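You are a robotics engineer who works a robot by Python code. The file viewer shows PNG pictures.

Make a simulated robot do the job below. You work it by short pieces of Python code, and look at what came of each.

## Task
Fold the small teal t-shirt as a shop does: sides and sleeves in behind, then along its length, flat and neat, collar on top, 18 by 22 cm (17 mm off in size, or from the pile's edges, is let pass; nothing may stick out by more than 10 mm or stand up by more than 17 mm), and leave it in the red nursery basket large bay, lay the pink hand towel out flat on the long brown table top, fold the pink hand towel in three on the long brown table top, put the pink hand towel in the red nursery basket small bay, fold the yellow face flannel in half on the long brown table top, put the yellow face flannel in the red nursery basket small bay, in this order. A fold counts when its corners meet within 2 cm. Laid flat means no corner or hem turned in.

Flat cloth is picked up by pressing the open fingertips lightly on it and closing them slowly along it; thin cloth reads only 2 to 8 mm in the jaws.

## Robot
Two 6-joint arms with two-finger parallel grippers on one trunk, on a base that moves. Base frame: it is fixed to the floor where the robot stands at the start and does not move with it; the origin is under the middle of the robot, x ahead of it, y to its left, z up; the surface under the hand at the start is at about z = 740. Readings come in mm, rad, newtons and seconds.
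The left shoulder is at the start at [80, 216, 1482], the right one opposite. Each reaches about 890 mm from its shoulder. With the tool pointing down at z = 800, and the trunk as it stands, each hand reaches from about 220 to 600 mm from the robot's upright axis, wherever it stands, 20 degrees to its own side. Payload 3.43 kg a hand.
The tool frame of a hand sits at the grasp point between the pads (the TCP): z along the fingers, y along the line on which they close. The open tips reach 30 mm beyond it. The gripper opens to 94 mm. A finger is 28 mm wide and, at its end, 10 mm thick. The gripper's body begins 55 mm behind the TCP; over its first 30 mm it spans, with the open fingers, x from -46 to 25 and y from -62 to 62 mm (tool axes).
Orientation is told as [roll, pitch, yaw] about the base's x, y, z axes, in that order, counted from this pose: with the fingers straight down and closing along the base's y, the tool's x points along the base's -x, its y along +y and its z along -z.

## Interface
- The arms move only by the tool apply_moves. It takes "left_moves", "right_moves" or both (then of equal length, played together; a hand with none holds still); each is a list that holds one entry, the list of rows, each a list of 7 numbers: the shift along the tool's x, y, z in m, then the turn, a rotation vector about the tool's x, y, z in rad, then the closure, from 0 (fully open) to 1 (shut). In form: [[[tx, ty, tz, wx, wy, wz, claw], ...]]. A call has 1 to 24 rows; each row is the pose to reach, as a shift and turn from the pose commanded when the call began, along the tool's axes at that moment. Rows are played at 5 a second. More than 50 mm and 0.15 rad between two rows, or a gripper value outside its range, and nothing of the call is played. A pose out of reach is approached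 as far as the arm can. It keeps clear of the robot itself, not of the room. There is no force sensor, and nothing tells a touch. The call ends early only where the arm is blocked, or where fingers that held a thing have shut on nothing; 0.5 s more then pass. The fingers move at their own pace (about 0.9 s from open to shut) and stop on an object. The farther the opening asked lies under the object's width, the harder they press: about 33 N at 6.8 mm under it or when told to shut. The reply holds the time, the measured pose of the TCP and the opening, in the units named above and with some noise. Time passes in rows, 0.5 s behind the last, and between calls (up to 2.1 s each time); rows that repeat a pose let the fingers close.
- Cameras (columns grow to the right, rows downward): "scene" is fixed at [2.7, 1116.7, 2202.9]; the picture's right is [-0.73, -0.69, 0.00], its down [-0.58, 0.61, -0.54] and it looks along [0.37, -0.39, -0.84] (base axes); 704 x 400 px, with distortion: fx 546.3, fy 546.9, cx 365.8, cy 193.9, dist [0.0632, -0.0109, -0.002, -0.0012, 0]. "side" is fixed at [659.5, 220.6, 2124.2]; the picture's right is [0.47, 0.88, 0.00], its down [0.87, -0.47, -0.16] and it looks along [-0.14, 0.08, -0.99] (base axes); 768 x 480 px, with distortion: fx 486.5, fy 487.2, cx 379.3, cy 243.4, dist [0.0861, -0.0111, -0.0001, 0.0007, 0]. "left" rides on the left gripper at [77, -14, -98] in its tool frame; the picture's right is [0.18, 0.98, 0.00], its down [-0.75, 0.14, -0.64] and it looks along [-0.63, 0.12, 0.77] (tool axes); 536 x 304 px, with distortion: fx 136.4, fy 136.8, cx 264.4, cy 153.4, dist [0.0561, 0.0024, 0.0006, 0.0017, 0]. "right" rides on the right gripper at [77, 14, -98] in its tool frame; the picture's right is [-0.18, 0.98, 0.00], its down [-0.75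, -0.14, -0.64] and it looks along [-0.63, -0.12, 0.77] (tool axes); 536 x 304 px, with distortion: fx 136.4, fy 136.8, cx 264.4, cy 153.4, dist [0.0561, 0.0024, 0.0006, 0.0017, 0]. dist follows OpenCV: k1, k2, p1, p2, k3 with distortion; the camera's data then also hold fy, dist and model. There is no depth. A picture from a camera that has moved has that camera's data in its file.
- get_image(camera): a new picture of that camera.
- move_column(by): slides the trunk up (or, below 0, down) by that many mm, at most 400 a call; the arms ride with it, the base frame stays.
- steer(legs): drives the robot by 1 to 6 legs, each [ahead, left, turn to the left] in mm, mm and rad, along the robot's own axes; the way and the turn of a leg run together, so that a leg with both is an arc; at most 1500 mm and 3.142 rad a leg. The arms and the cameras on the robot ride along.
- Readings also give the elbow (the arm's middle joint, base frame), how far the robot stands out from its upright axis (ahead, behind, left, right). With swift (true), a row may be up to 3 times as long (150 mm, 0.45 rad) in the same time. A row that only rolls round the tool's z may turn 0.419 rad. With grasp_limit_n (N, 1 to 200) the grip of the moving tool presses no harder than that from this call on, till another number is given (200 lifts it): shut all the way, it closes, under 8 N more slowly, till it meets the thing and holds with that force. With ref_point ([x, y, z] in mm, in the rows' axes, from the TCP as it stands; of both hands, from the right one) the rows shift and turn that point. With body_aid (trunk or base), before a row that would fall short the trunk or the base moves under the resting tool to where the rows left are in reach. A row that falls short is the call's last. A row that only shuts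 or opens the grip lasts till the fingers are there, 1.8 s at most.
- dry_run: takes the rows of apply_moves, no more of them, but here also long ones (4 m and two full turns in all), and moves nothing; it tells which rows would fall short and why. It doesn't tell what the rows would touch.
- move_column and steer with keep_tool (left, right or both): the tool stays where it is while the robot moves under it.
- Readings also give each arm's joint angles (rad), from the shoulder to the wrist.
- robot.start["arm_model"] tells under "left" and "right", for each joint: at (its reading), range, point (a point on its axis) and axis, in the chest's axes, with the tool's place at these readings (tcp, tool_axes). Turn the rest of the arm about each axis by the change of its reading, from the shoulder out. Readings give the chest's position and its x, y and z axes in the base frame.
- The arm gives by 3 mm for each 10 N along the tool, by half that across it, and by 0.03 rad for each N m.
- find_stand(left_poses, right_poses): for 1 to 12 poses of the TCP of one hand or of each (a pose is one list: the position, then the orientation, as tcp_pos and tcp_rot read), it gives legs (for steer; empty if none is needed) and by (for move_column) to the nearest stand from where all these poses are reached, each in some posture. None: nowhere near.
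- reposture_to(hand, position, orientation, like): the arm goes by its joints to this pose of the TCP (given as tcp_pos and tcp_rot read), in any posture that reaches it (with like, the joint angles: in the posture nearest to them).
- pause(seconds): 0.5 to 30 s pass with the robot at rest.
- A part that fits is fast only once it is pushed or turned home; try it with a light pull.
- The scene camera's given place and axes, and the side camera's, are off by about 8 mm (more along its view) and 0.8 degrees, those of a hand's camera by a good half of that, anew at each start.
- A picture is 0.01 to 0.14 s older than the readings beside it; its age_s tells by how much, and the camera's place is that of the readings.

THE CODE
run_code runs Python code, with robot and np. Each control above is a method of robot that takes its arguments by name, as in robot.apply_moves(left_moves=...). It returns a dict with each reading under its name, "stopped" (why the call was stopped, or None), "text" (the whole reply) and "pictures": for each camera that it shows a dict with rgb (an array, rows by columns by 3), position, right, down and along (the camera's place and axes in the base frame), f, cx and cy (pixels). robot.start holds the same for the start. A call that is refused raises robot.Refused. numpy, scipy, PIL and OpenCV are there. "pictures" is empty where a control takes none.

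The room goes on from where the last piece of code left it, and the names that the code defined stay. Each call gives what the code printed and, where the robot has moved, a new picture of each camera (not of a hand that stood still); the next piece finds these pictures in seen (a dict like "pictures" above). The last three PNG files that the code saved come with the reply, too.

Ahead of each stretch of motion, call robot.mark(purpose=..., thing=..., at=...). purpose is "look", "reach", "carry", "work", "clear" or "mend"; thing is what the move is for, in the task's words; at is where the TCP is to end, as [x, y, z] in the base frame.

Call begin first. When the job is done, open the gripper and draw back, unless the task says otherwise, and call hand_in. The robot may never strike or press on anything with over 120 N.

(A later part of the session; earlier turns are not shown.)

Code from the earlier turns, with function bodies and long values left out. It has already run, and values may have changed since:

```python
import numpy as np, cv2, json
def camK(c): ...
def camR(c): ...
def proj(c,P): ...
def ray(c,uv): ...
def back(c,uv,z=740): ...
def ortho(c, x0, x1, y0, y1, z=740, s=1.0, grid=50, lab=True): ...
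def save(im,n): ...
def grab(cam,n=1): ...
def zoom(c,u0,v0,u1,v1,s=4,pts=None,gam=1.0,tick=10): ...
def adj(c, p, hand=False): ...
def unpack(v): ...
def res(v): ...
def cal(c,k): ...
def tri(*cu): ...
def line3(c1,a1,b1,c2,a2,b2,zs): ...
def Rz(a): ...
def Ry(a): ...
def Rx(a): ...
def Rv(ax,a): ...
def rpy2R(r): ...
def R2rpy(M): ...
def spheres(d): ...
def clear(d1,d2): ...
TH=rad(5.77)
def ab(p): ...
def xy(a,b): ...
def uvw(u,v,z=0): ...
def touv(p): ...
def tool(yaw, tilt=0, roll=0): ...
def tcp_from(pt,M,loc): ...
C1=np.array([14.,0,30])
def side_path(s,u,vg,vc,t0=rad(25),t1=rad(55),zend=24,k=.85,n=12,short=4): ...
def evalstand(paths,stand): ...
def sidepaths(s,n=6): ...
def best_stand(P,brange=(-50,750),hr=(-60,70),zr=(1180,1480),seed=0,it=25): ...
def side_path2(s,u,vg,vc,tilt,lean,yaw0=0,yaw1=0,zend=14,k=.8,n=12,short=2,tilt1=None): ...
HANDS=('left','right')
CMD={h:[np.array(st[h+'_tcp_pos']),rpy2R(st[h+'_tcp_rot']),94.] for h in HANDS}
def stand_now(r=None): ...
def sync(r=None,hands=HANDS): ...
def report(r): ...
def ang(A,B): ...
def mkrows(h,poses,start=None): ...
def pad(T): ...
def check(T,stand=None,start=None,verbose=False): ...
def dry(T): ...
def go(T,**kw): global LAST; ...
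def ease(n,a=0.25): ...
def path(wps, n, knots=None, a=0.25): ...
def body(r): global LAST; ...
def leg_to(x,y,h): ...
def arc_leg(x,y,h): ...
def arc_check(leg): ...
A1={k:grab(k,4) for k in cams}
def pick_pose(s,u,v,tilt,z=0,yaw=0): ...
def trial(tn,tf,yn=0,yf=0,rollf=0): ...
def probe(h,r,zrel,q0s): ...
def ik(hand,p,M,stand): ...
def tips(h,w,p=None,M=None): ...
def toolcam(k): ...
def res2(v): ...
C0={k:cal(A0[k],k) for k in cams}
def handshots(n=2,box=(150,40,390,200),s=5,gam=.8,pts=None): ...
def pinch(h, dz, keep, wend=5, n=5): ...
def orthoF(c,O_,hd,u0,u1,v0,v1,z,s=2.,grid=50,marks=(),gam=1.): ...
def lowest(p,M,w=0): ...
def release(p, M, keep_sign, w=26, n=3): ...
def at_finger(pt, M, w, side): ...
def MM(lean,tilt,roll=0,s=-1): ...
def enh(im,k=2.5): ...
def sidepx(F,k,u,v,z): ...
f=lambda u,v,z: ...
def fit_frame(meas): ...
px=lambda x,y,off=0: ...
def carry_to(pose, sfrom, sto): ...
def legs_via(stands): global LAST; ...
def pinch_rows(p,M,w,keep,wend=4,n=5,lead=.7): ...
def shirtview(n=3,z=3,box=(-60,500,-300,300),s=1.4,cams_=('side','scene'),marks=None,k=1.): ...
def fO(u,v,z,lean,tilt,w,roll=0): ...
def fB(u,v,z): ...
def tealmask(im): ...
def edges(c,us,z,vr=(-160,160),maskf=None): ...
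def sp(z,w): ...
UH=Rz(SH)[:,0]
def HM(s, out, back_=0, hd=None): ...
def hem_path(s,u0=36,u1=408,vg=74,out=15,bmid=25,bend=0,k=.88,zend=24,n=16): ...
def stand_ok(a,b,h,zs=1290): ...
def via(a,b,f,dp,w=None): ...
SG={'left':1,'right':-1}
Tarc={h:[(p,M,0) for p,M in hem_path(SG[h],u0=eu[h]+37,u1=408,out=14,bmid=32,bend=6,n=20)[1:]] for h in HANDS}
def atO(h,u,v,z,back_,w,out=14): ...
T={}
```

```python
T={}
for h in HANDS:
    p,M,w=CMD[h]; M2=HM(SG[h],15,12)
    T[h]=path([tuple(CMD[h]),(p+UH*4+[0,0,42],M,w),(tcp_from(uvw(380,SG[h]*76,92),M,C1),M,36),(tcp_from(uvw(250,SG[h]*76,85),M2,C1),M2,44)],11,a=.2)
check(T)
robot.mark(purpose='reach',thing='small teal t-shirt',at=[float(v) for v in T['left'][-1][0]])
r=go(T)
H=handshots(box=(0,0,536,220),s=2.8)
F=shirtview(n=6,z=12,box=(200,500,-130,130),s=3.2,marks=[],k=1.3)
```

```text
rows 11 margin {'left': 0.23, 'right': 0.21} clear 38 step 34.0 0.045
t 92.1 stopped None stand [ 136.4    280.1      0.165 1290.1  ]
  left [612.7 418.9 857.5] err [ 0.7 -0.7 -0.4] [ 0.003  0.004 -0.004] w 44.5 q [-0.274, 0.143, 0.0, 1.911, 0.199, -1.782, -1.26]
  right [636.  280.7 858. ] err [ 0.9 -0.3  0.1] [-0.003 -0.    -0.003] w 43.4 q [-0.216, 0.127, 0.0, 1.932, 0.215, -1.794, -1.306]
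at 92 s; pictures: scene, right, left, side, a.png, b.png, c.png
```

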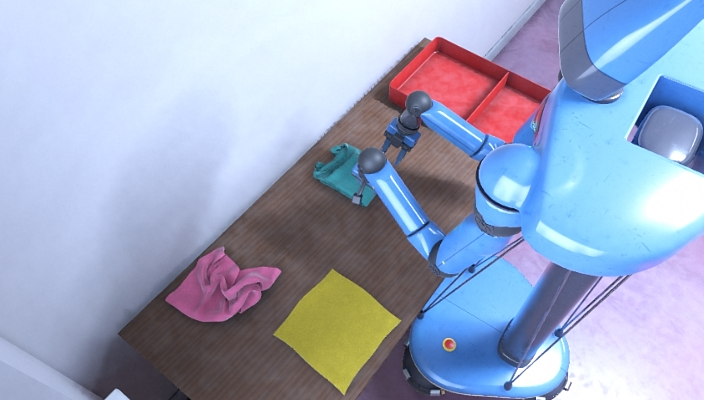

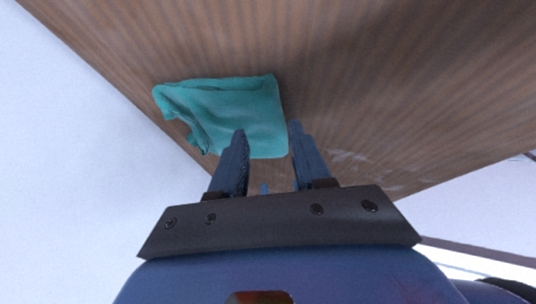

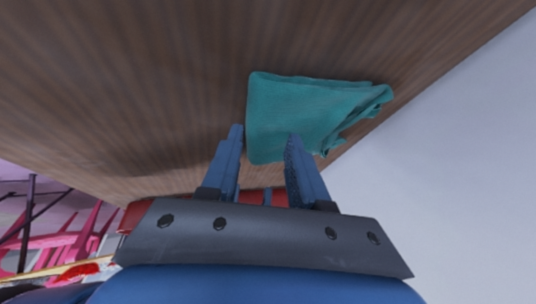

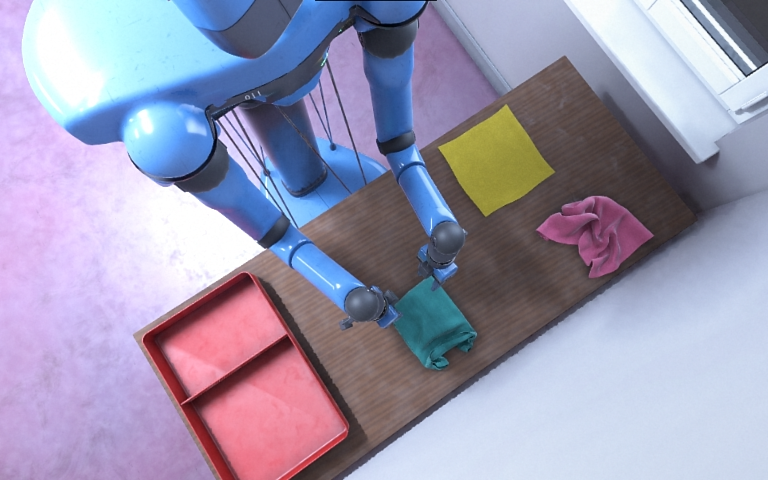

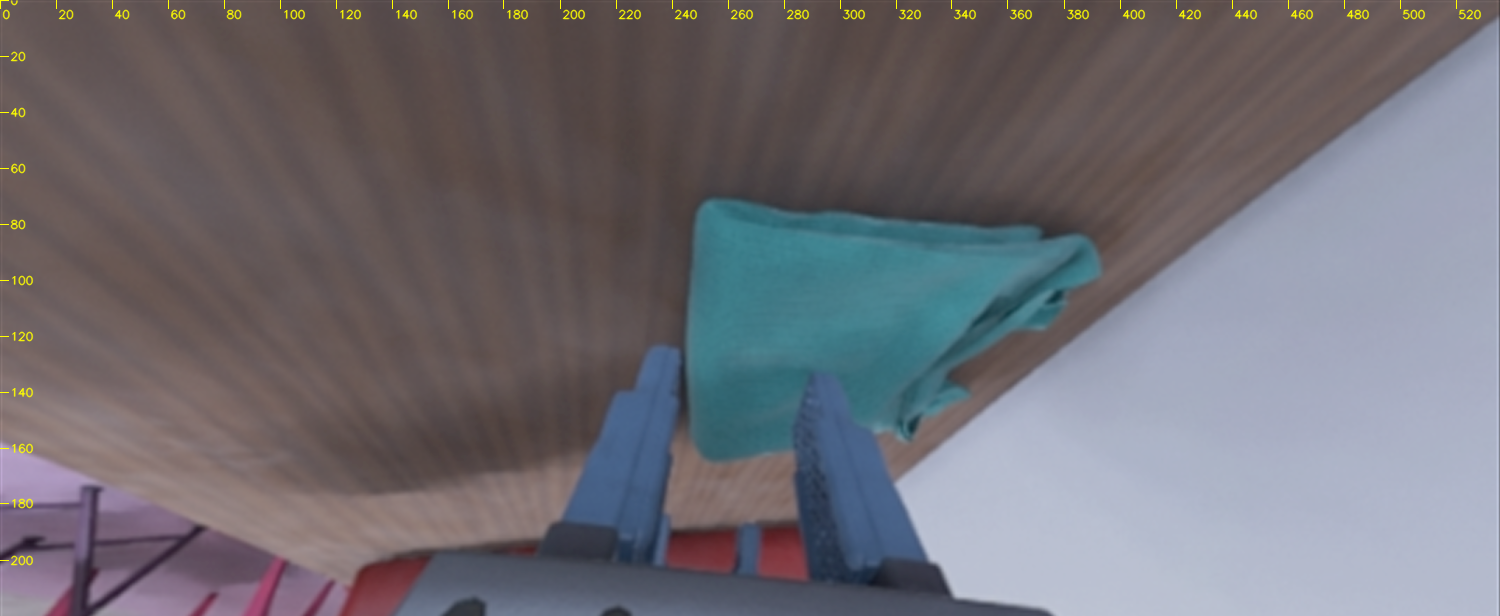

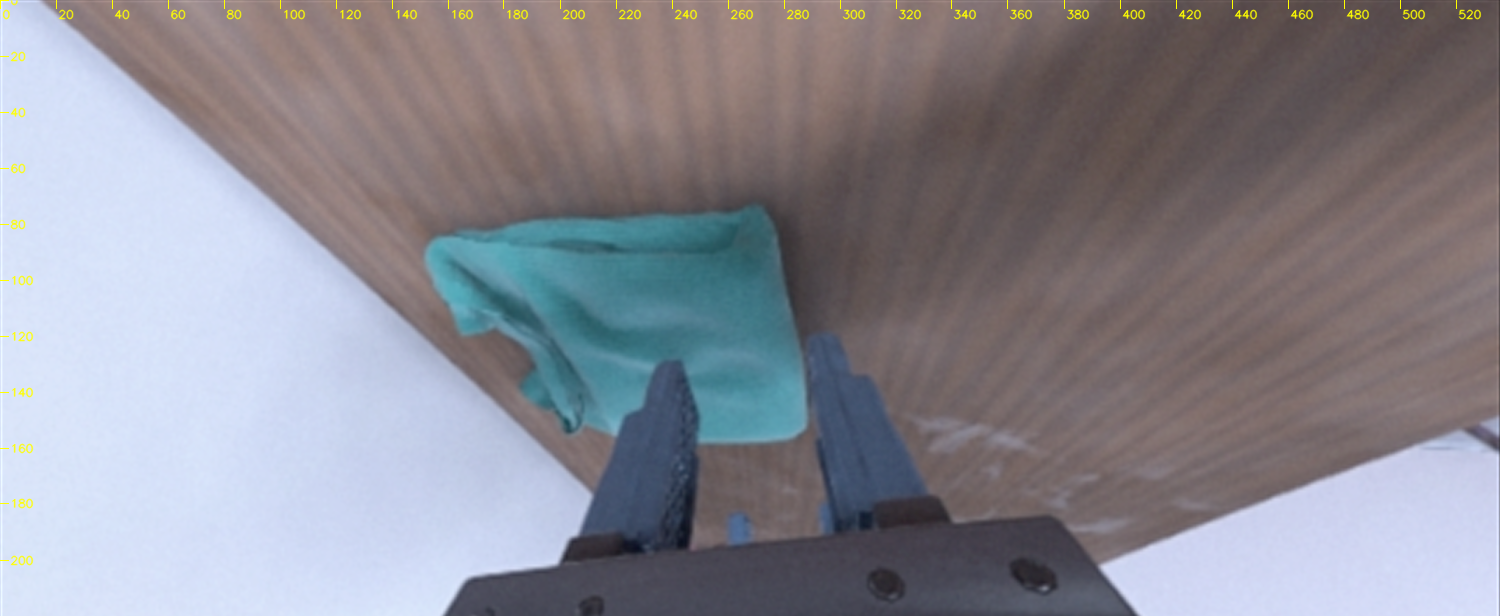

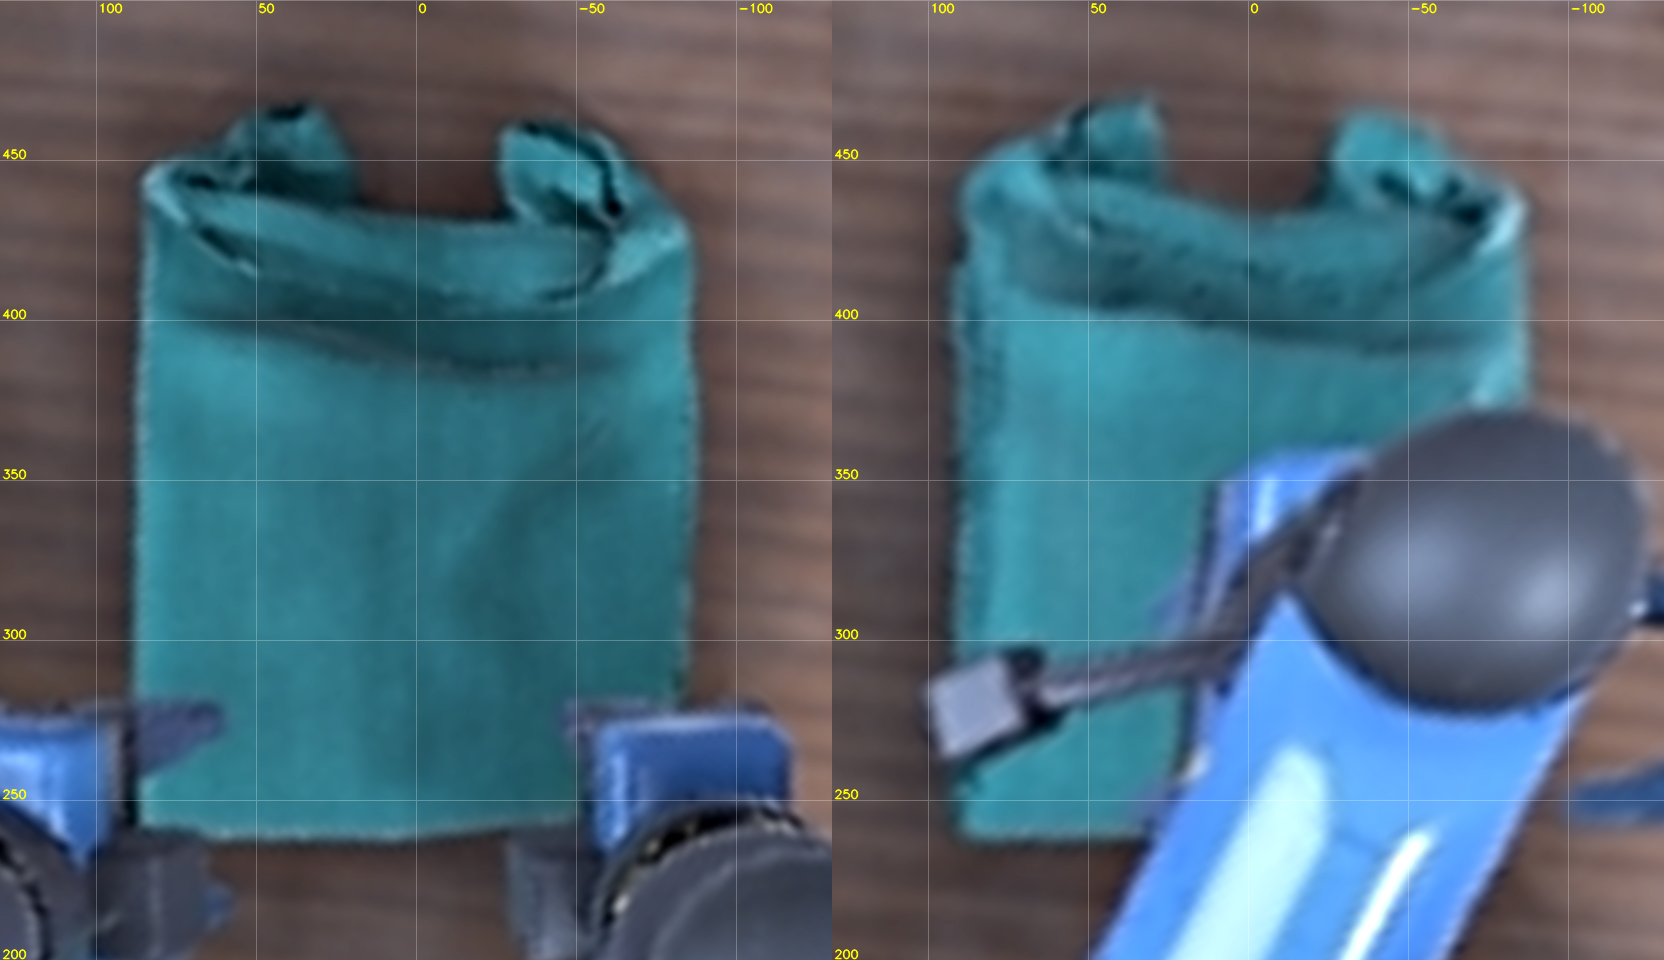

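```python
def iron(u,v,z,back_=16,w=6):
    M=HM(1,5,back_); side=-np.sign(M[:,1]@UH)
    return (tcp_from(uvw(u,v,z),M,[0,side*(w/2+10),30]),M,w)
l0=tuple(CMD['left'])
TL=path([l0,iron(345,14,62),iron(372,2,28)],8,a=.25)+path([iron(372,2,28),iron(392,0,16),iron(412,0,9),iron(446,0,6.5)],9,a=.2)+path([iron(446,0,6.5),iron(450,2,45)],3)
T={'left':TL}; check(T); dry(T); print([float(lowest(*x)[1]) for x in TL])
```

```text
rows 20 margin {'left': -0.01, 'right': 0.21} clear 19 step 26.7 0.037
every row is in reach
[78.4, 77.2, 74.3, 70.0, 64.6, 56.4, 37.7, 26.8, 23.8, 18.6, 14.3, 10.4, 7.9, 6.7, 5.9, 5.4, 5.3, 17.8, 31.4, 43.8]
at 92 s; pictures: scene, side
```

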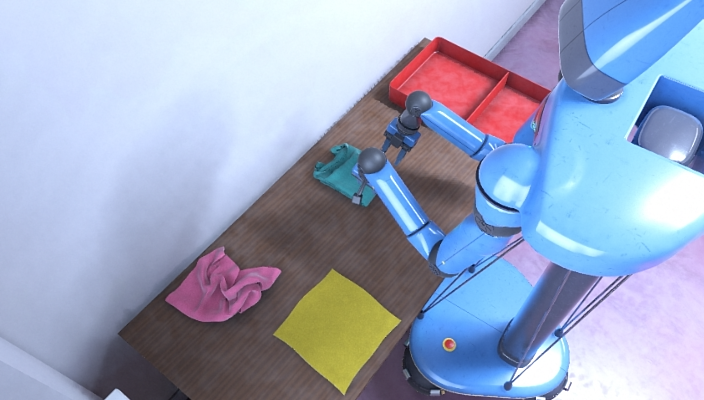

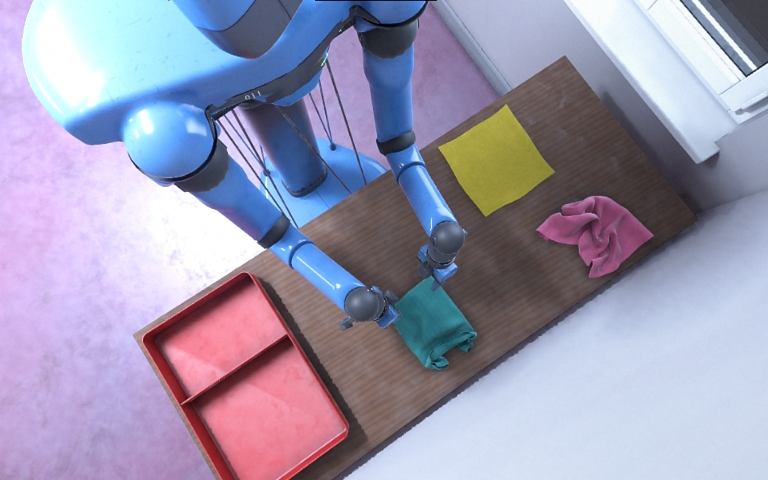

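```python
def iron(u,v,z,back_=16,w=6):
    M=HM(1,7,back_); side=-np.sign(M[:,1]@UH)
    return (tcp_from(uvw(u,v,z),M,[0,side*(w/2+10),30]),M,w)
TL=path([l0,iron(340,30,64),iron(372,3,29,18)],8,a=.25)+path([iron(372,3,29,18),iron(392,0,17,20),iron(412,0,10,22),iron(444,0,8,25)],9,a=.2)+path([iron(444,0,8,25),iron(446,8,50,25)],3)
T={'left':TL}; check(T)
robot.mark(purpose='mend',thing='small teal t-shirt',at=[float(v) for v in TL[-1][0]])
r=go(T)
H=handshots(box=(60,0,400,220),s=4)
F=shirtview(n=6,z=12,box=(200,500,-130,130),s=3.2,marks=[],k=1.3)
```

```text
rows 20 margin {'left': 0.18, 'right': 0.21} clear 31 step 25.6 0.033
t 96.6 stopped None stand [ 136.     280.2      0.165 1290.1  ]
  left [820.8 394.7 822.3] err [-0.1 -0.3 -1.2] [-0.005  0.003 -0.004] w 5.8 q [-0.344, 0.625, 0.0, 1.026, -0.023, -1.201, -1.253]
  right [635.4 280.9 858.1] err [ 0.3 -0.1  0.2] [-0.003 -0.    -0.001] w 43.4 q [-0.216, 0.127, 0.0, 1.934, 0.215, -1.794, -1.306]
at 97 s; pictures: scene, left, side, a.png, b.png, c.png
```

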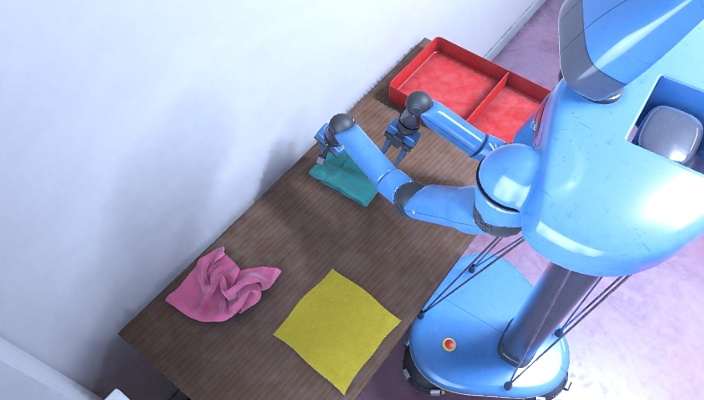

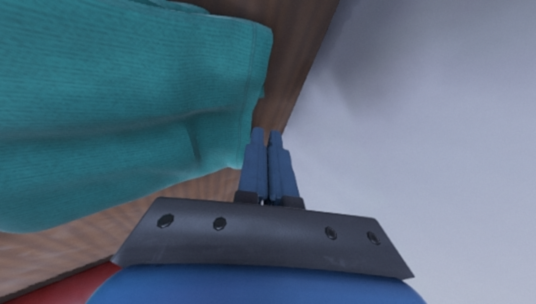

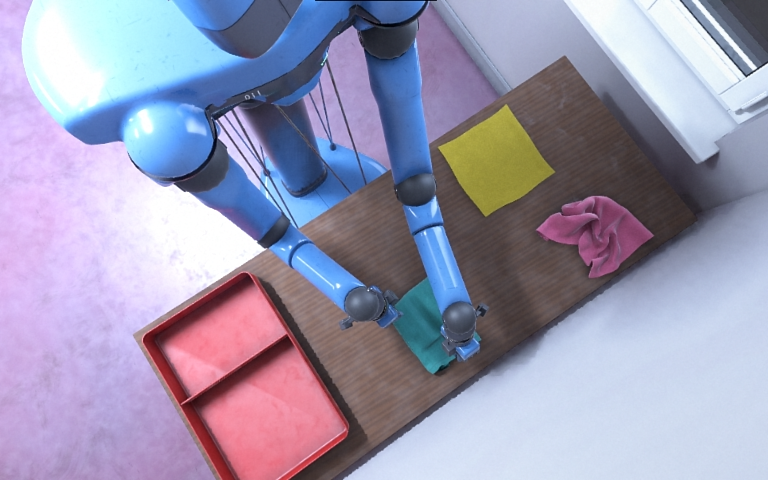

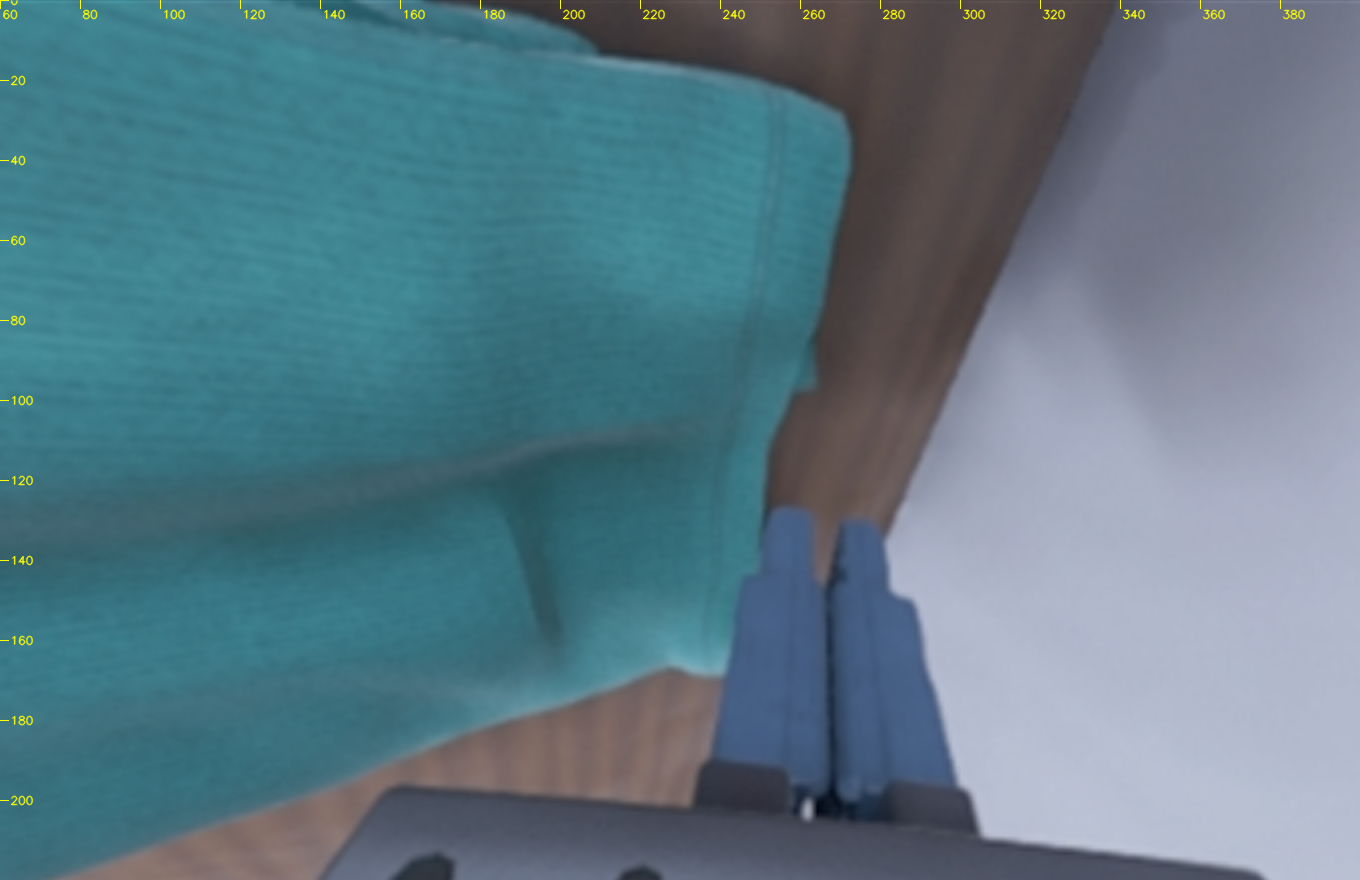

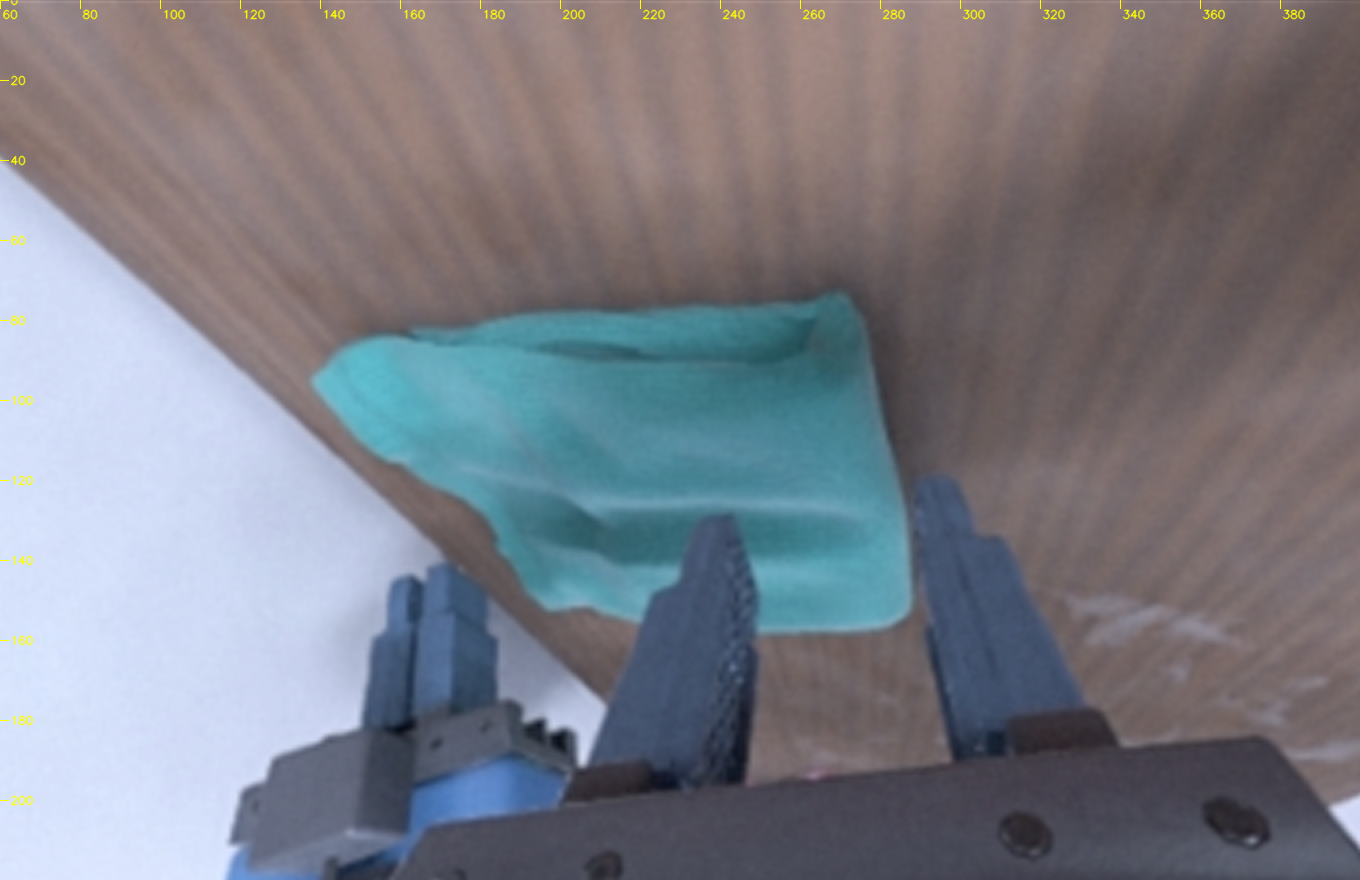

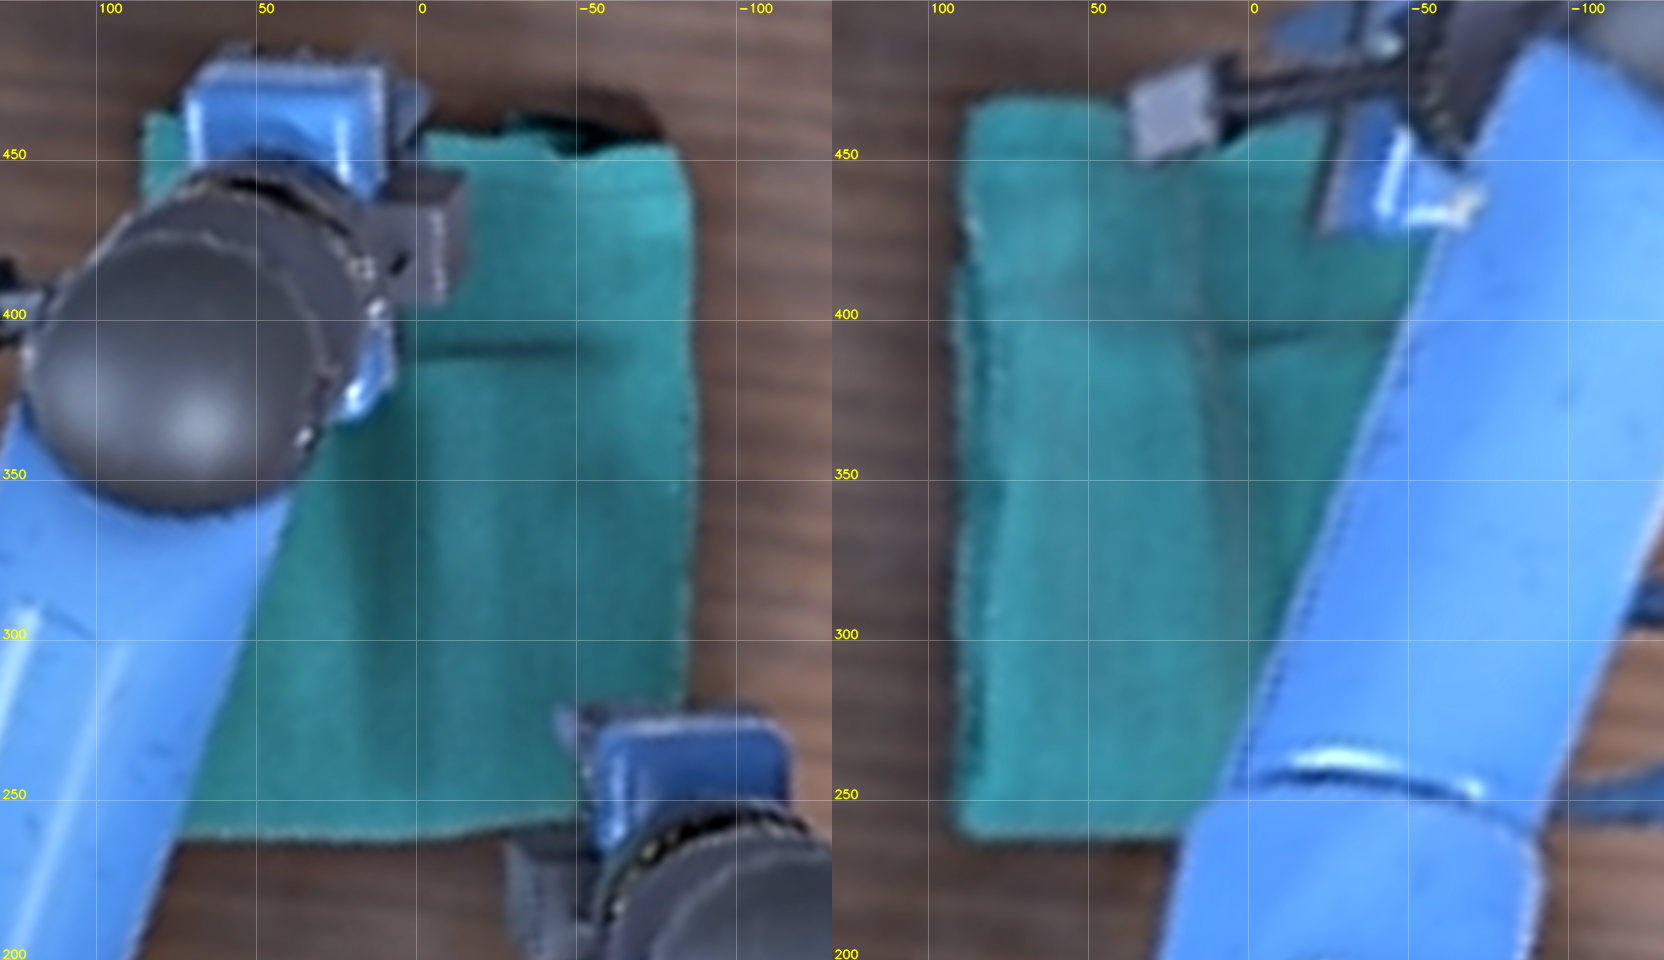

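```python
def hp(im,s1=3,s2=18,ch=1):
    g=im[...,ch].astype(np.float32); return cv2.GaussianBlur(g,(0,0),s1)-cv2.GaussianBlur(g,(0,0),s2)
def sweep(c1,c2,box,zs,O_=(0,0),hd=TH,**k):
    o=[]
    for z in zs:
        a=hp(orthoF(c1,O_,hd,*box,z,s=1,grid=0),**k); b=hp(orthoF(c2,O_,hd,*box,z,s=1,grid=0),**k)
        o.append(np.corrcoef(a.ravel(),b.ravel())[0,1])
    i=int(np.argmax(o)); return zs[i],round(o[i],2)
Sd=cal(grab('side',16),'side'); Sc=cal(grab('scene',16),'scene'); Sc1=cal(A1['scene'],'scene'); Sd1=cal(A1['side'],'side')
zs=np.arange(730,775,1.)
for nm,c1,c2,box in(('side/scene large',Sd,Sc,(630,830,-290,-130)),('side1/scene1',Sd1,Sc1,(630,830,-290,-130)),('side/right small',Sd,C0['right'],(420,530,-300,-90)),('side/scene small',Sd,Sc,(420,530,-300,-140)),('scene/right small',Sc,C0['right'],(420,530,-300,-140))):
    print(nm,sweep(c1,c2,box,zs))
save(np.hstack([orthoF(c_,(0,0),TH,330,900,-400,20,815,s=1.6,grid=50) for c_ in(Sd,Sc)]),'a.png')
save(np.hstack([orthoF(c_,(0,0),TH,330,900,-400,20,745,s=1.6,grid=50) for c_ in(Sd,Sc)]),'b.png')
```

```text
side/scene large (np.float64(758.0), np.float64(0.39))
side1/scene1 (np.float64(754.0), np.float64(0.2))
side/right small (np.float64(750.0), np.float64(0.75))
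side/scene small (np.float64(747.0), np.float64(0.68))
scene/right small (np.float64(745.0), np.float64(0.94))
at 97 s; pictures: a.png, b.png
```

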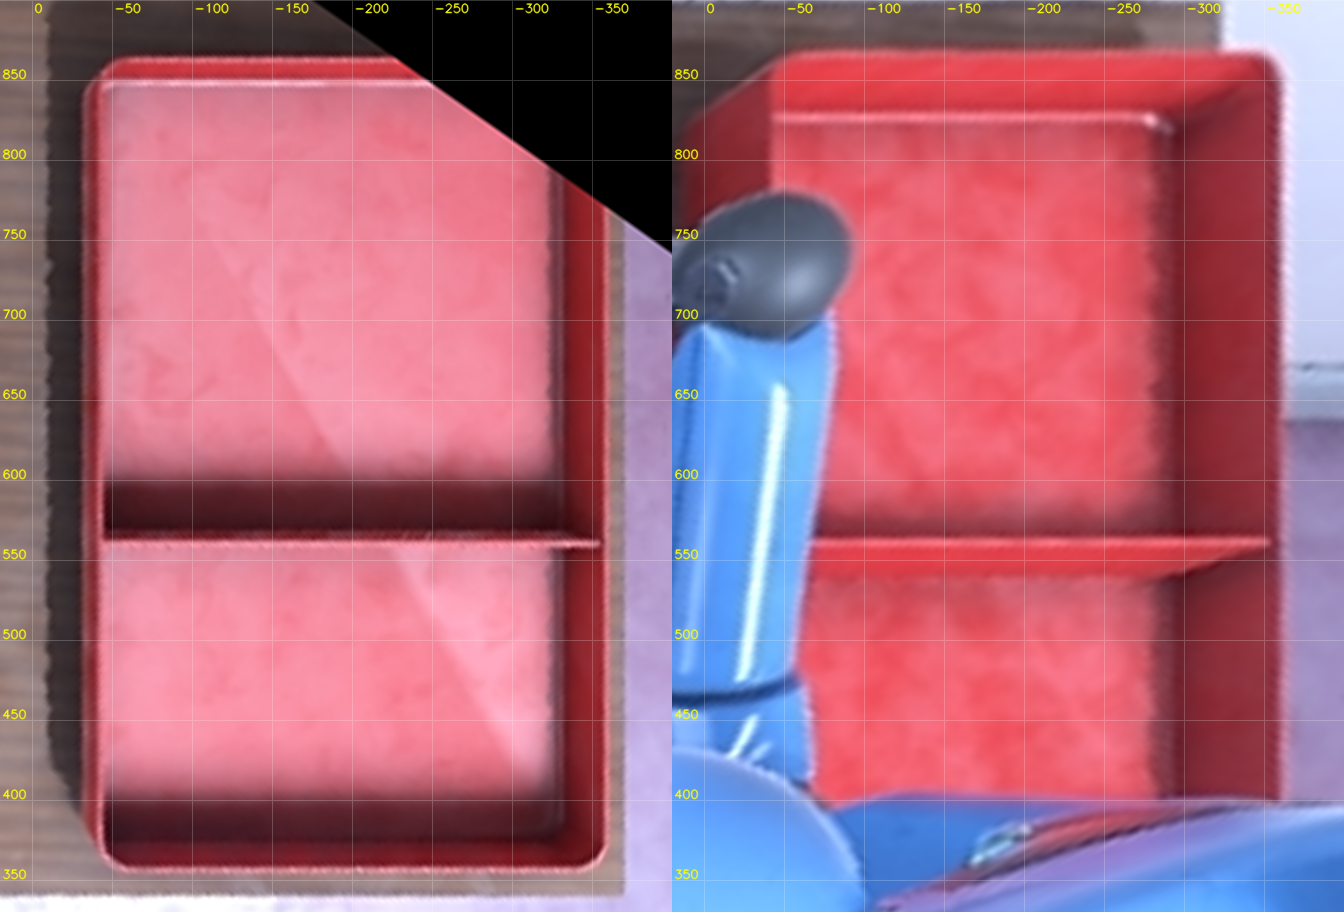

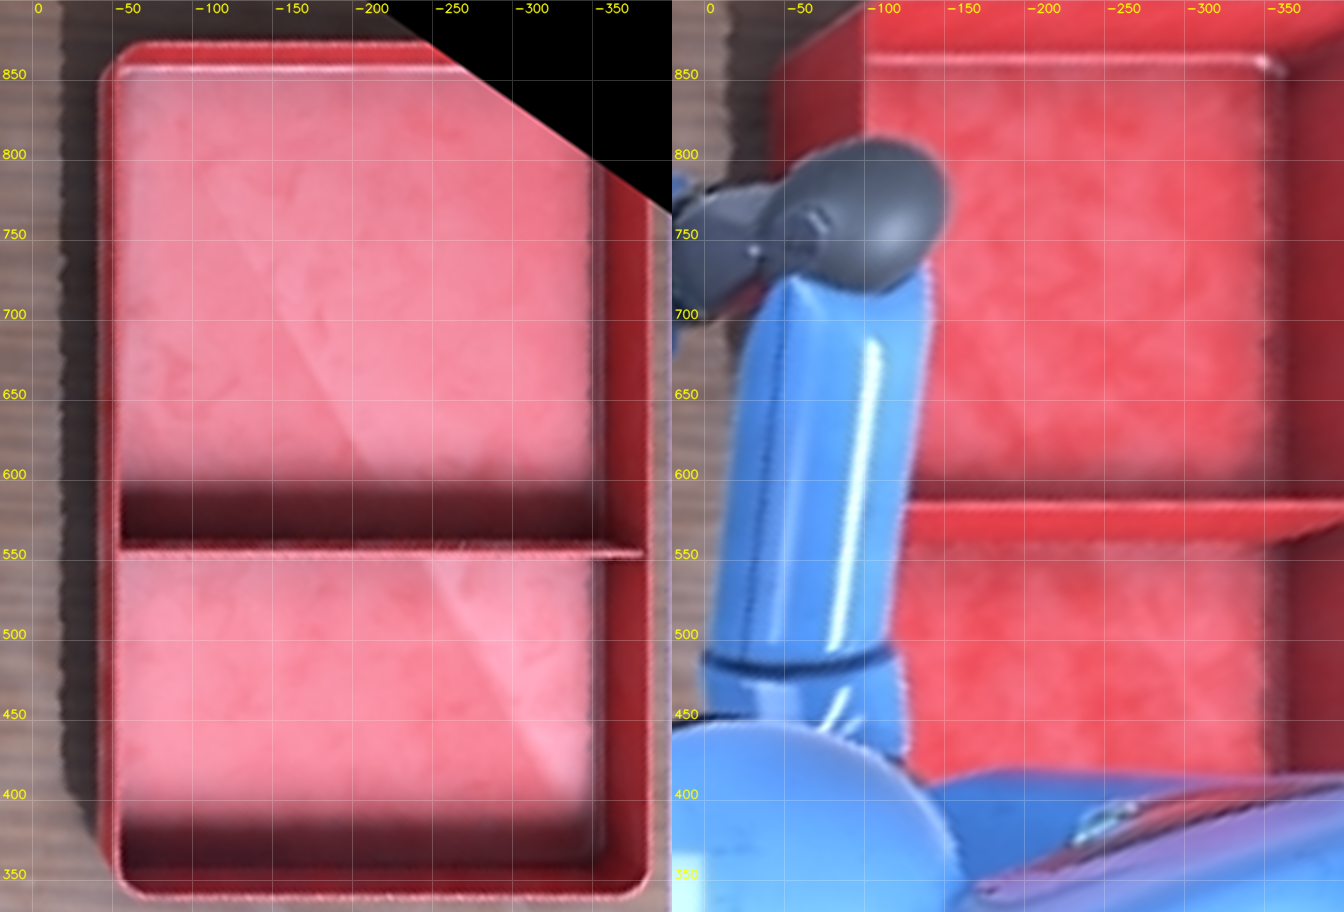

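```python
def atI(h,u,v,z,back_,w,out=14):
    M=HM(SG[h],out,back_); side=np.sign(M[:,1]@UH)
    return (tcp_from(uvw(u,v,z),M,[14,side*w/2,30]),M,w)
T={}
for h in HANDS:
    v=SG[h]*68+2
    hv=atI(h,268,v,48,5,38,16); dn=atI(h,268,v,3.5,5,38,16)
    if h=='left': rows=path([tuple(CMD[h]),atI(h,360,50,70,15,25,14),hv,dn],13,a=.25,knots=[0,.38,.78,1])
    else: rows=[tuple(CMD[h])]*4+path([tuple(CMD[h]),hv,dn],9,a=.3)
    rows+=[atI(h,268,v,3.5,5,w,16) for w in(38,33,28,23,18,13)]
    for i in range(1,7): rows[-i]=(rows[-i][0]+UH*2,)+rows[-i][1:]
    e=atI(h,268,v,3.5,5,10,16); rows+=[(e[0],e[1],0)]*2
    T[h]=rows
check(T); dry(T); print([float(lowest(*x)[1]) for x in T['left']])
robot.mark(purpose='reach',thing='small teal t-shirt',at=[float(v) for v in T['left'][-1][0]])
r=go(T)
H=handshots(box=(60,40,480,220),s=3.4)
F=shirtview(n=4,z=12,box=(200,500,-130,130),s=3.2,marks=[],k=1.3)
```

```text
rows 21 margin {'left': 0.25, 'right': 0.21} clear 42 step 28.4 0.05
every row is in reach
[50.9, 54.4, 58.1, 60.2, 61.0, 60.2, 57.6, 53.4, 47.9, 40.4, 24.0, 8.6, -0.7, -0.7, -0.2, 0.2, 0.6, 1.1, 1.5, 2.2, 2.2]
time: 101.4
left_tcp_pos: [629.8, 415.9, 779.7]
left_tcp_rot: [0.091, -0.279, -1.433]
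left_gripper_width: 11.9
left_joint angles: [-0.251, 0.201, 0.0, 1.592, 0.251, -1.635, -1.299]
left_elbow: [287.0, 497.0, 942.0]
right_tcp_pos: [651.1, 293.4, 781.0]
right_tcp_rot: [-0.094, -0.279, 1.765]
right_gripper_width: 13.6
right_joint angles: [-0.208, 0.19, 0.0, 1.609, 0.258, -1.649, -1.339]
right_elbow: [348.0, 119.0, 941.0]
left joints allow a turn about the tool's z of: [1.571, -4.189]
right joints allow a turn about the tool's z of: [4.189, -1.571]
trunk travel left (down, up): [-622.0, 218.0]
robot x, y, heading: [134.2, 283.3, 0.167]
stands out: [550.0, 410.0, 350.0, 360.0]
chest position: [135.1, 280.0, 1290.1]
chest axes: [[0.9864, 0.1644, 0.0007], [-0.1644, 0.9864, 0.0], [-0.0007, -0.0001, 1.0]]
stopped in row 19 (right hand): the held thing left the tool; the commanded pose is now the measured one
t 101.4 stopped stopped in row 19 (right hand): the held thing left the tool; the commanded pose is now the measured one stand [ 135.1    280.       0.165 1290.1  ]
  left [629.8 415.9 779.7] err [ 0.2 -1.1  3.1] [-0.001 -0.    -0.002] w 11.9 q [-0.251, 0.201, 0.0, 1.592, 0.251, -1.635, -1.299]
  right [651.1 293.4 781. ] err [0.8 0.3 4.4] [ 0.001 -0.003  0.003] w 13.6 q [-0.208, 0.19, 0.0, 1.609, 0.258, -1.649, -1.339]
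at 101 s; pictures: scene, right, left, side, a.png, b.png, c.png
```

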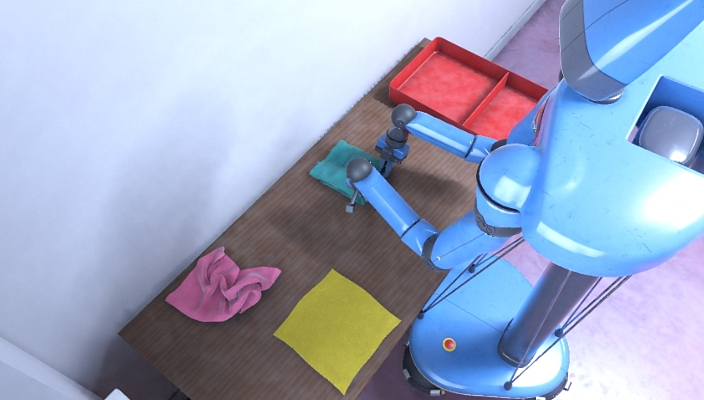

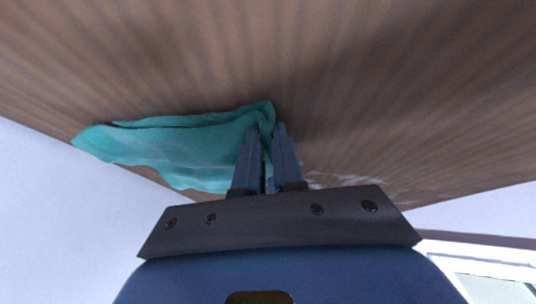

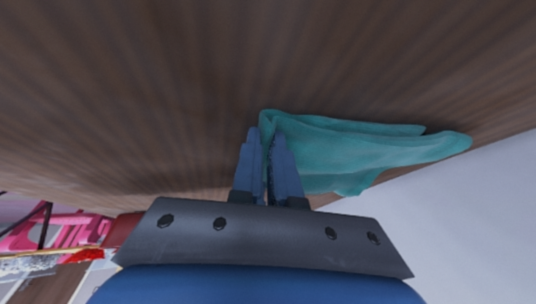

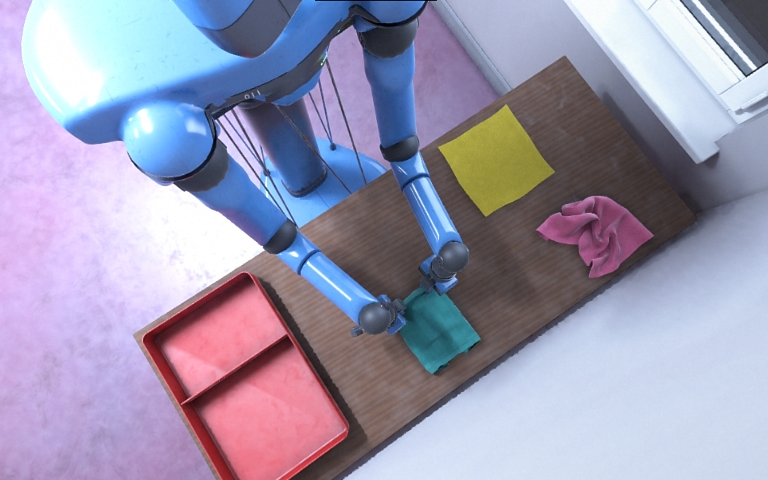

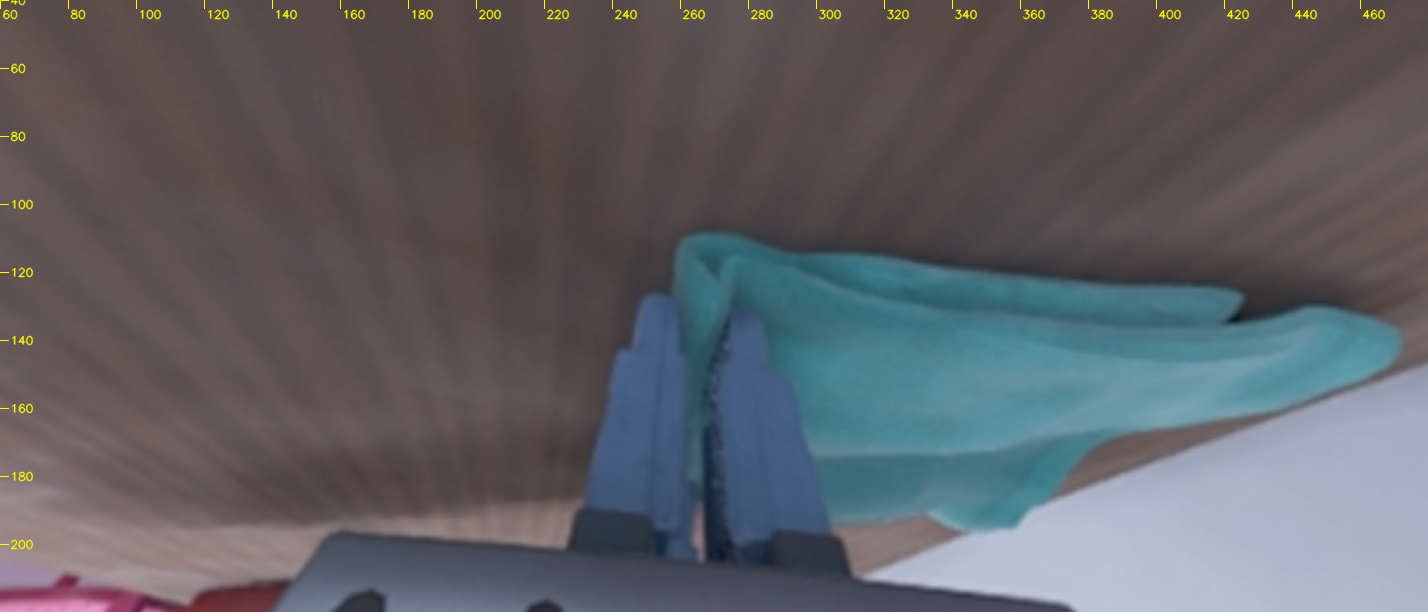

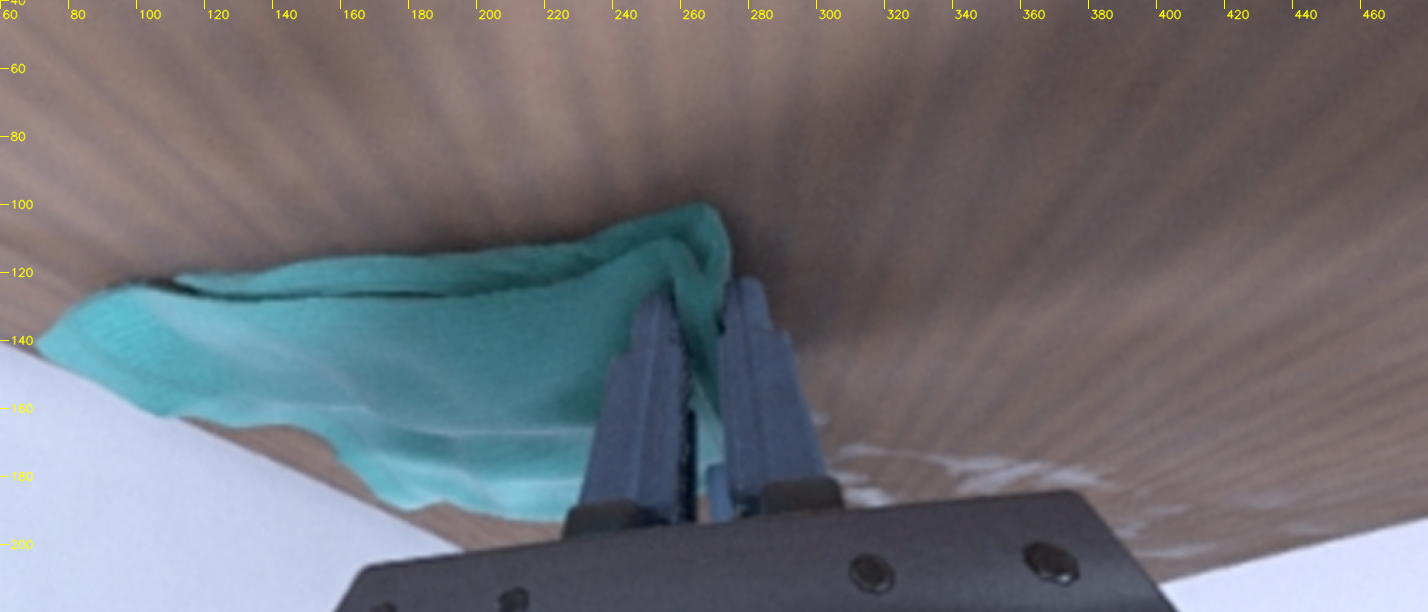

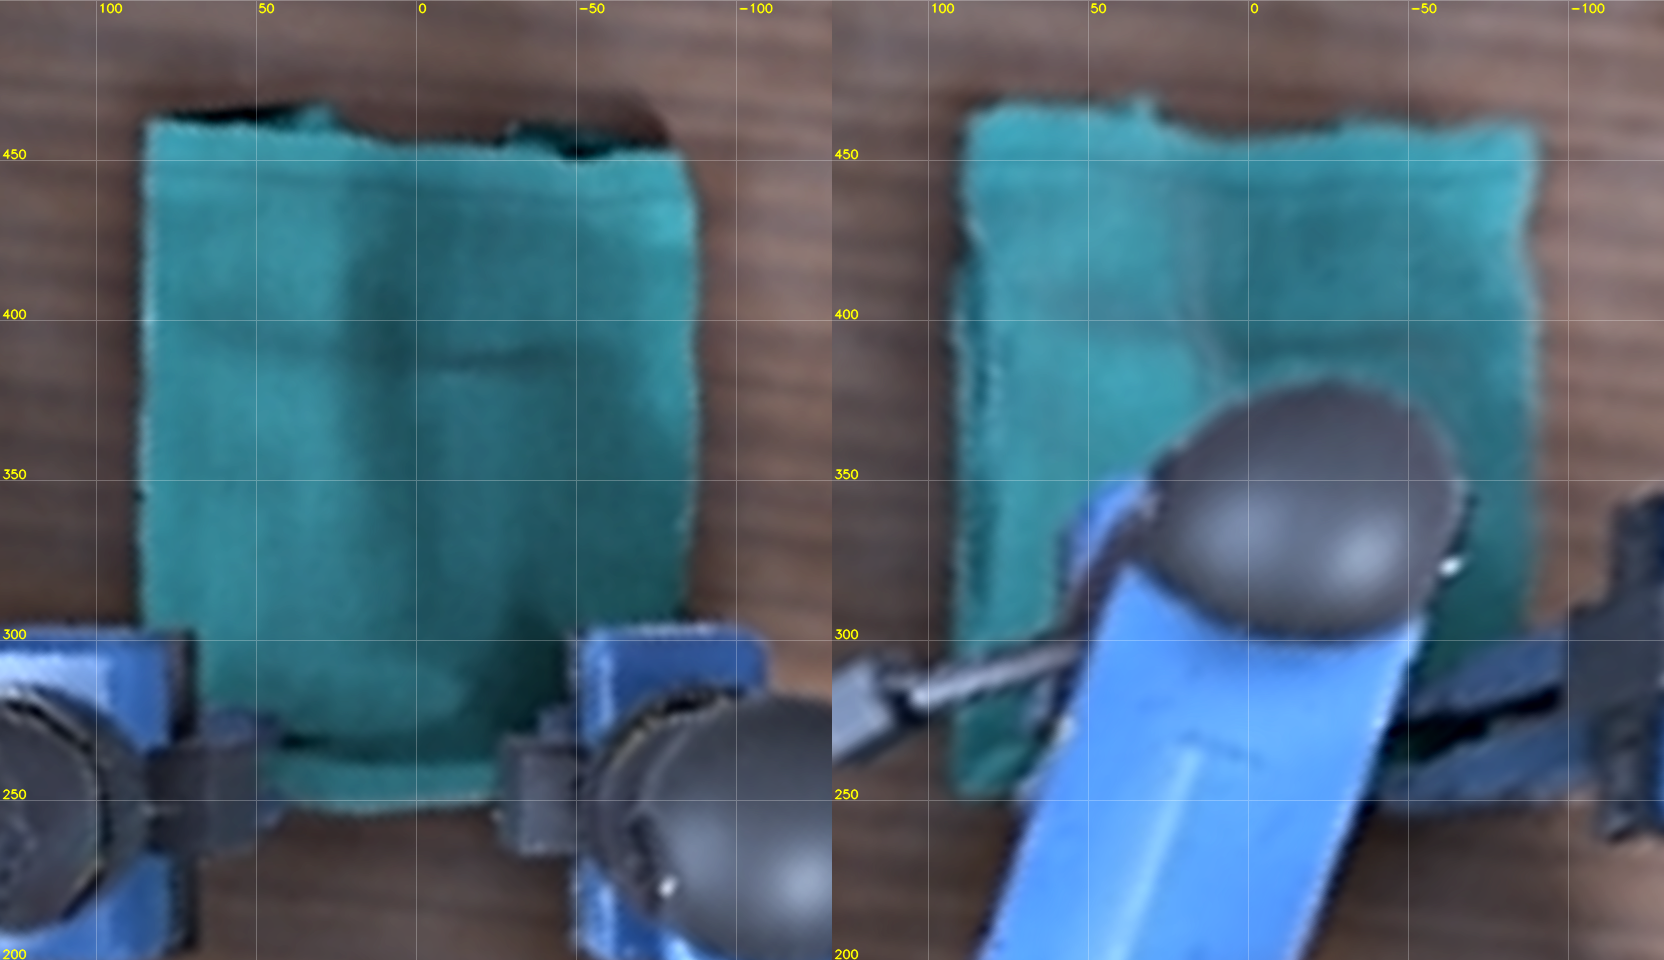

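```python
sync()
T={h:[(CMD[h][0]+UH*1.5,CMD[h][1],0)]*2 for h in HANDS}
r=go(T)
H=handshots(box=(160,70,380,200),s=5)
```

```text
t 102.2 stopped None stand [ 135.     280.       0.165 1290.2  ]
  left [630.8 416.  779.9] err [-0.5 -0.1  0.2] [-0.002 -0.001 -0.002] w 6.5 q [-0.251, 0.202, 0.0, 1.588, 0.251, -1.632, -1.3]
  right [651.9 293.7 781.3] err [-0.7  0.1  0.3] [ 0.001 -0.004 -0.   ] w 7.5 q [-0.208, 0.192, 0.0, 1.607, 0.258, -1.648, -1.34]
at 102 s; pictures: scene, right, left, side, a.png, b.png
```

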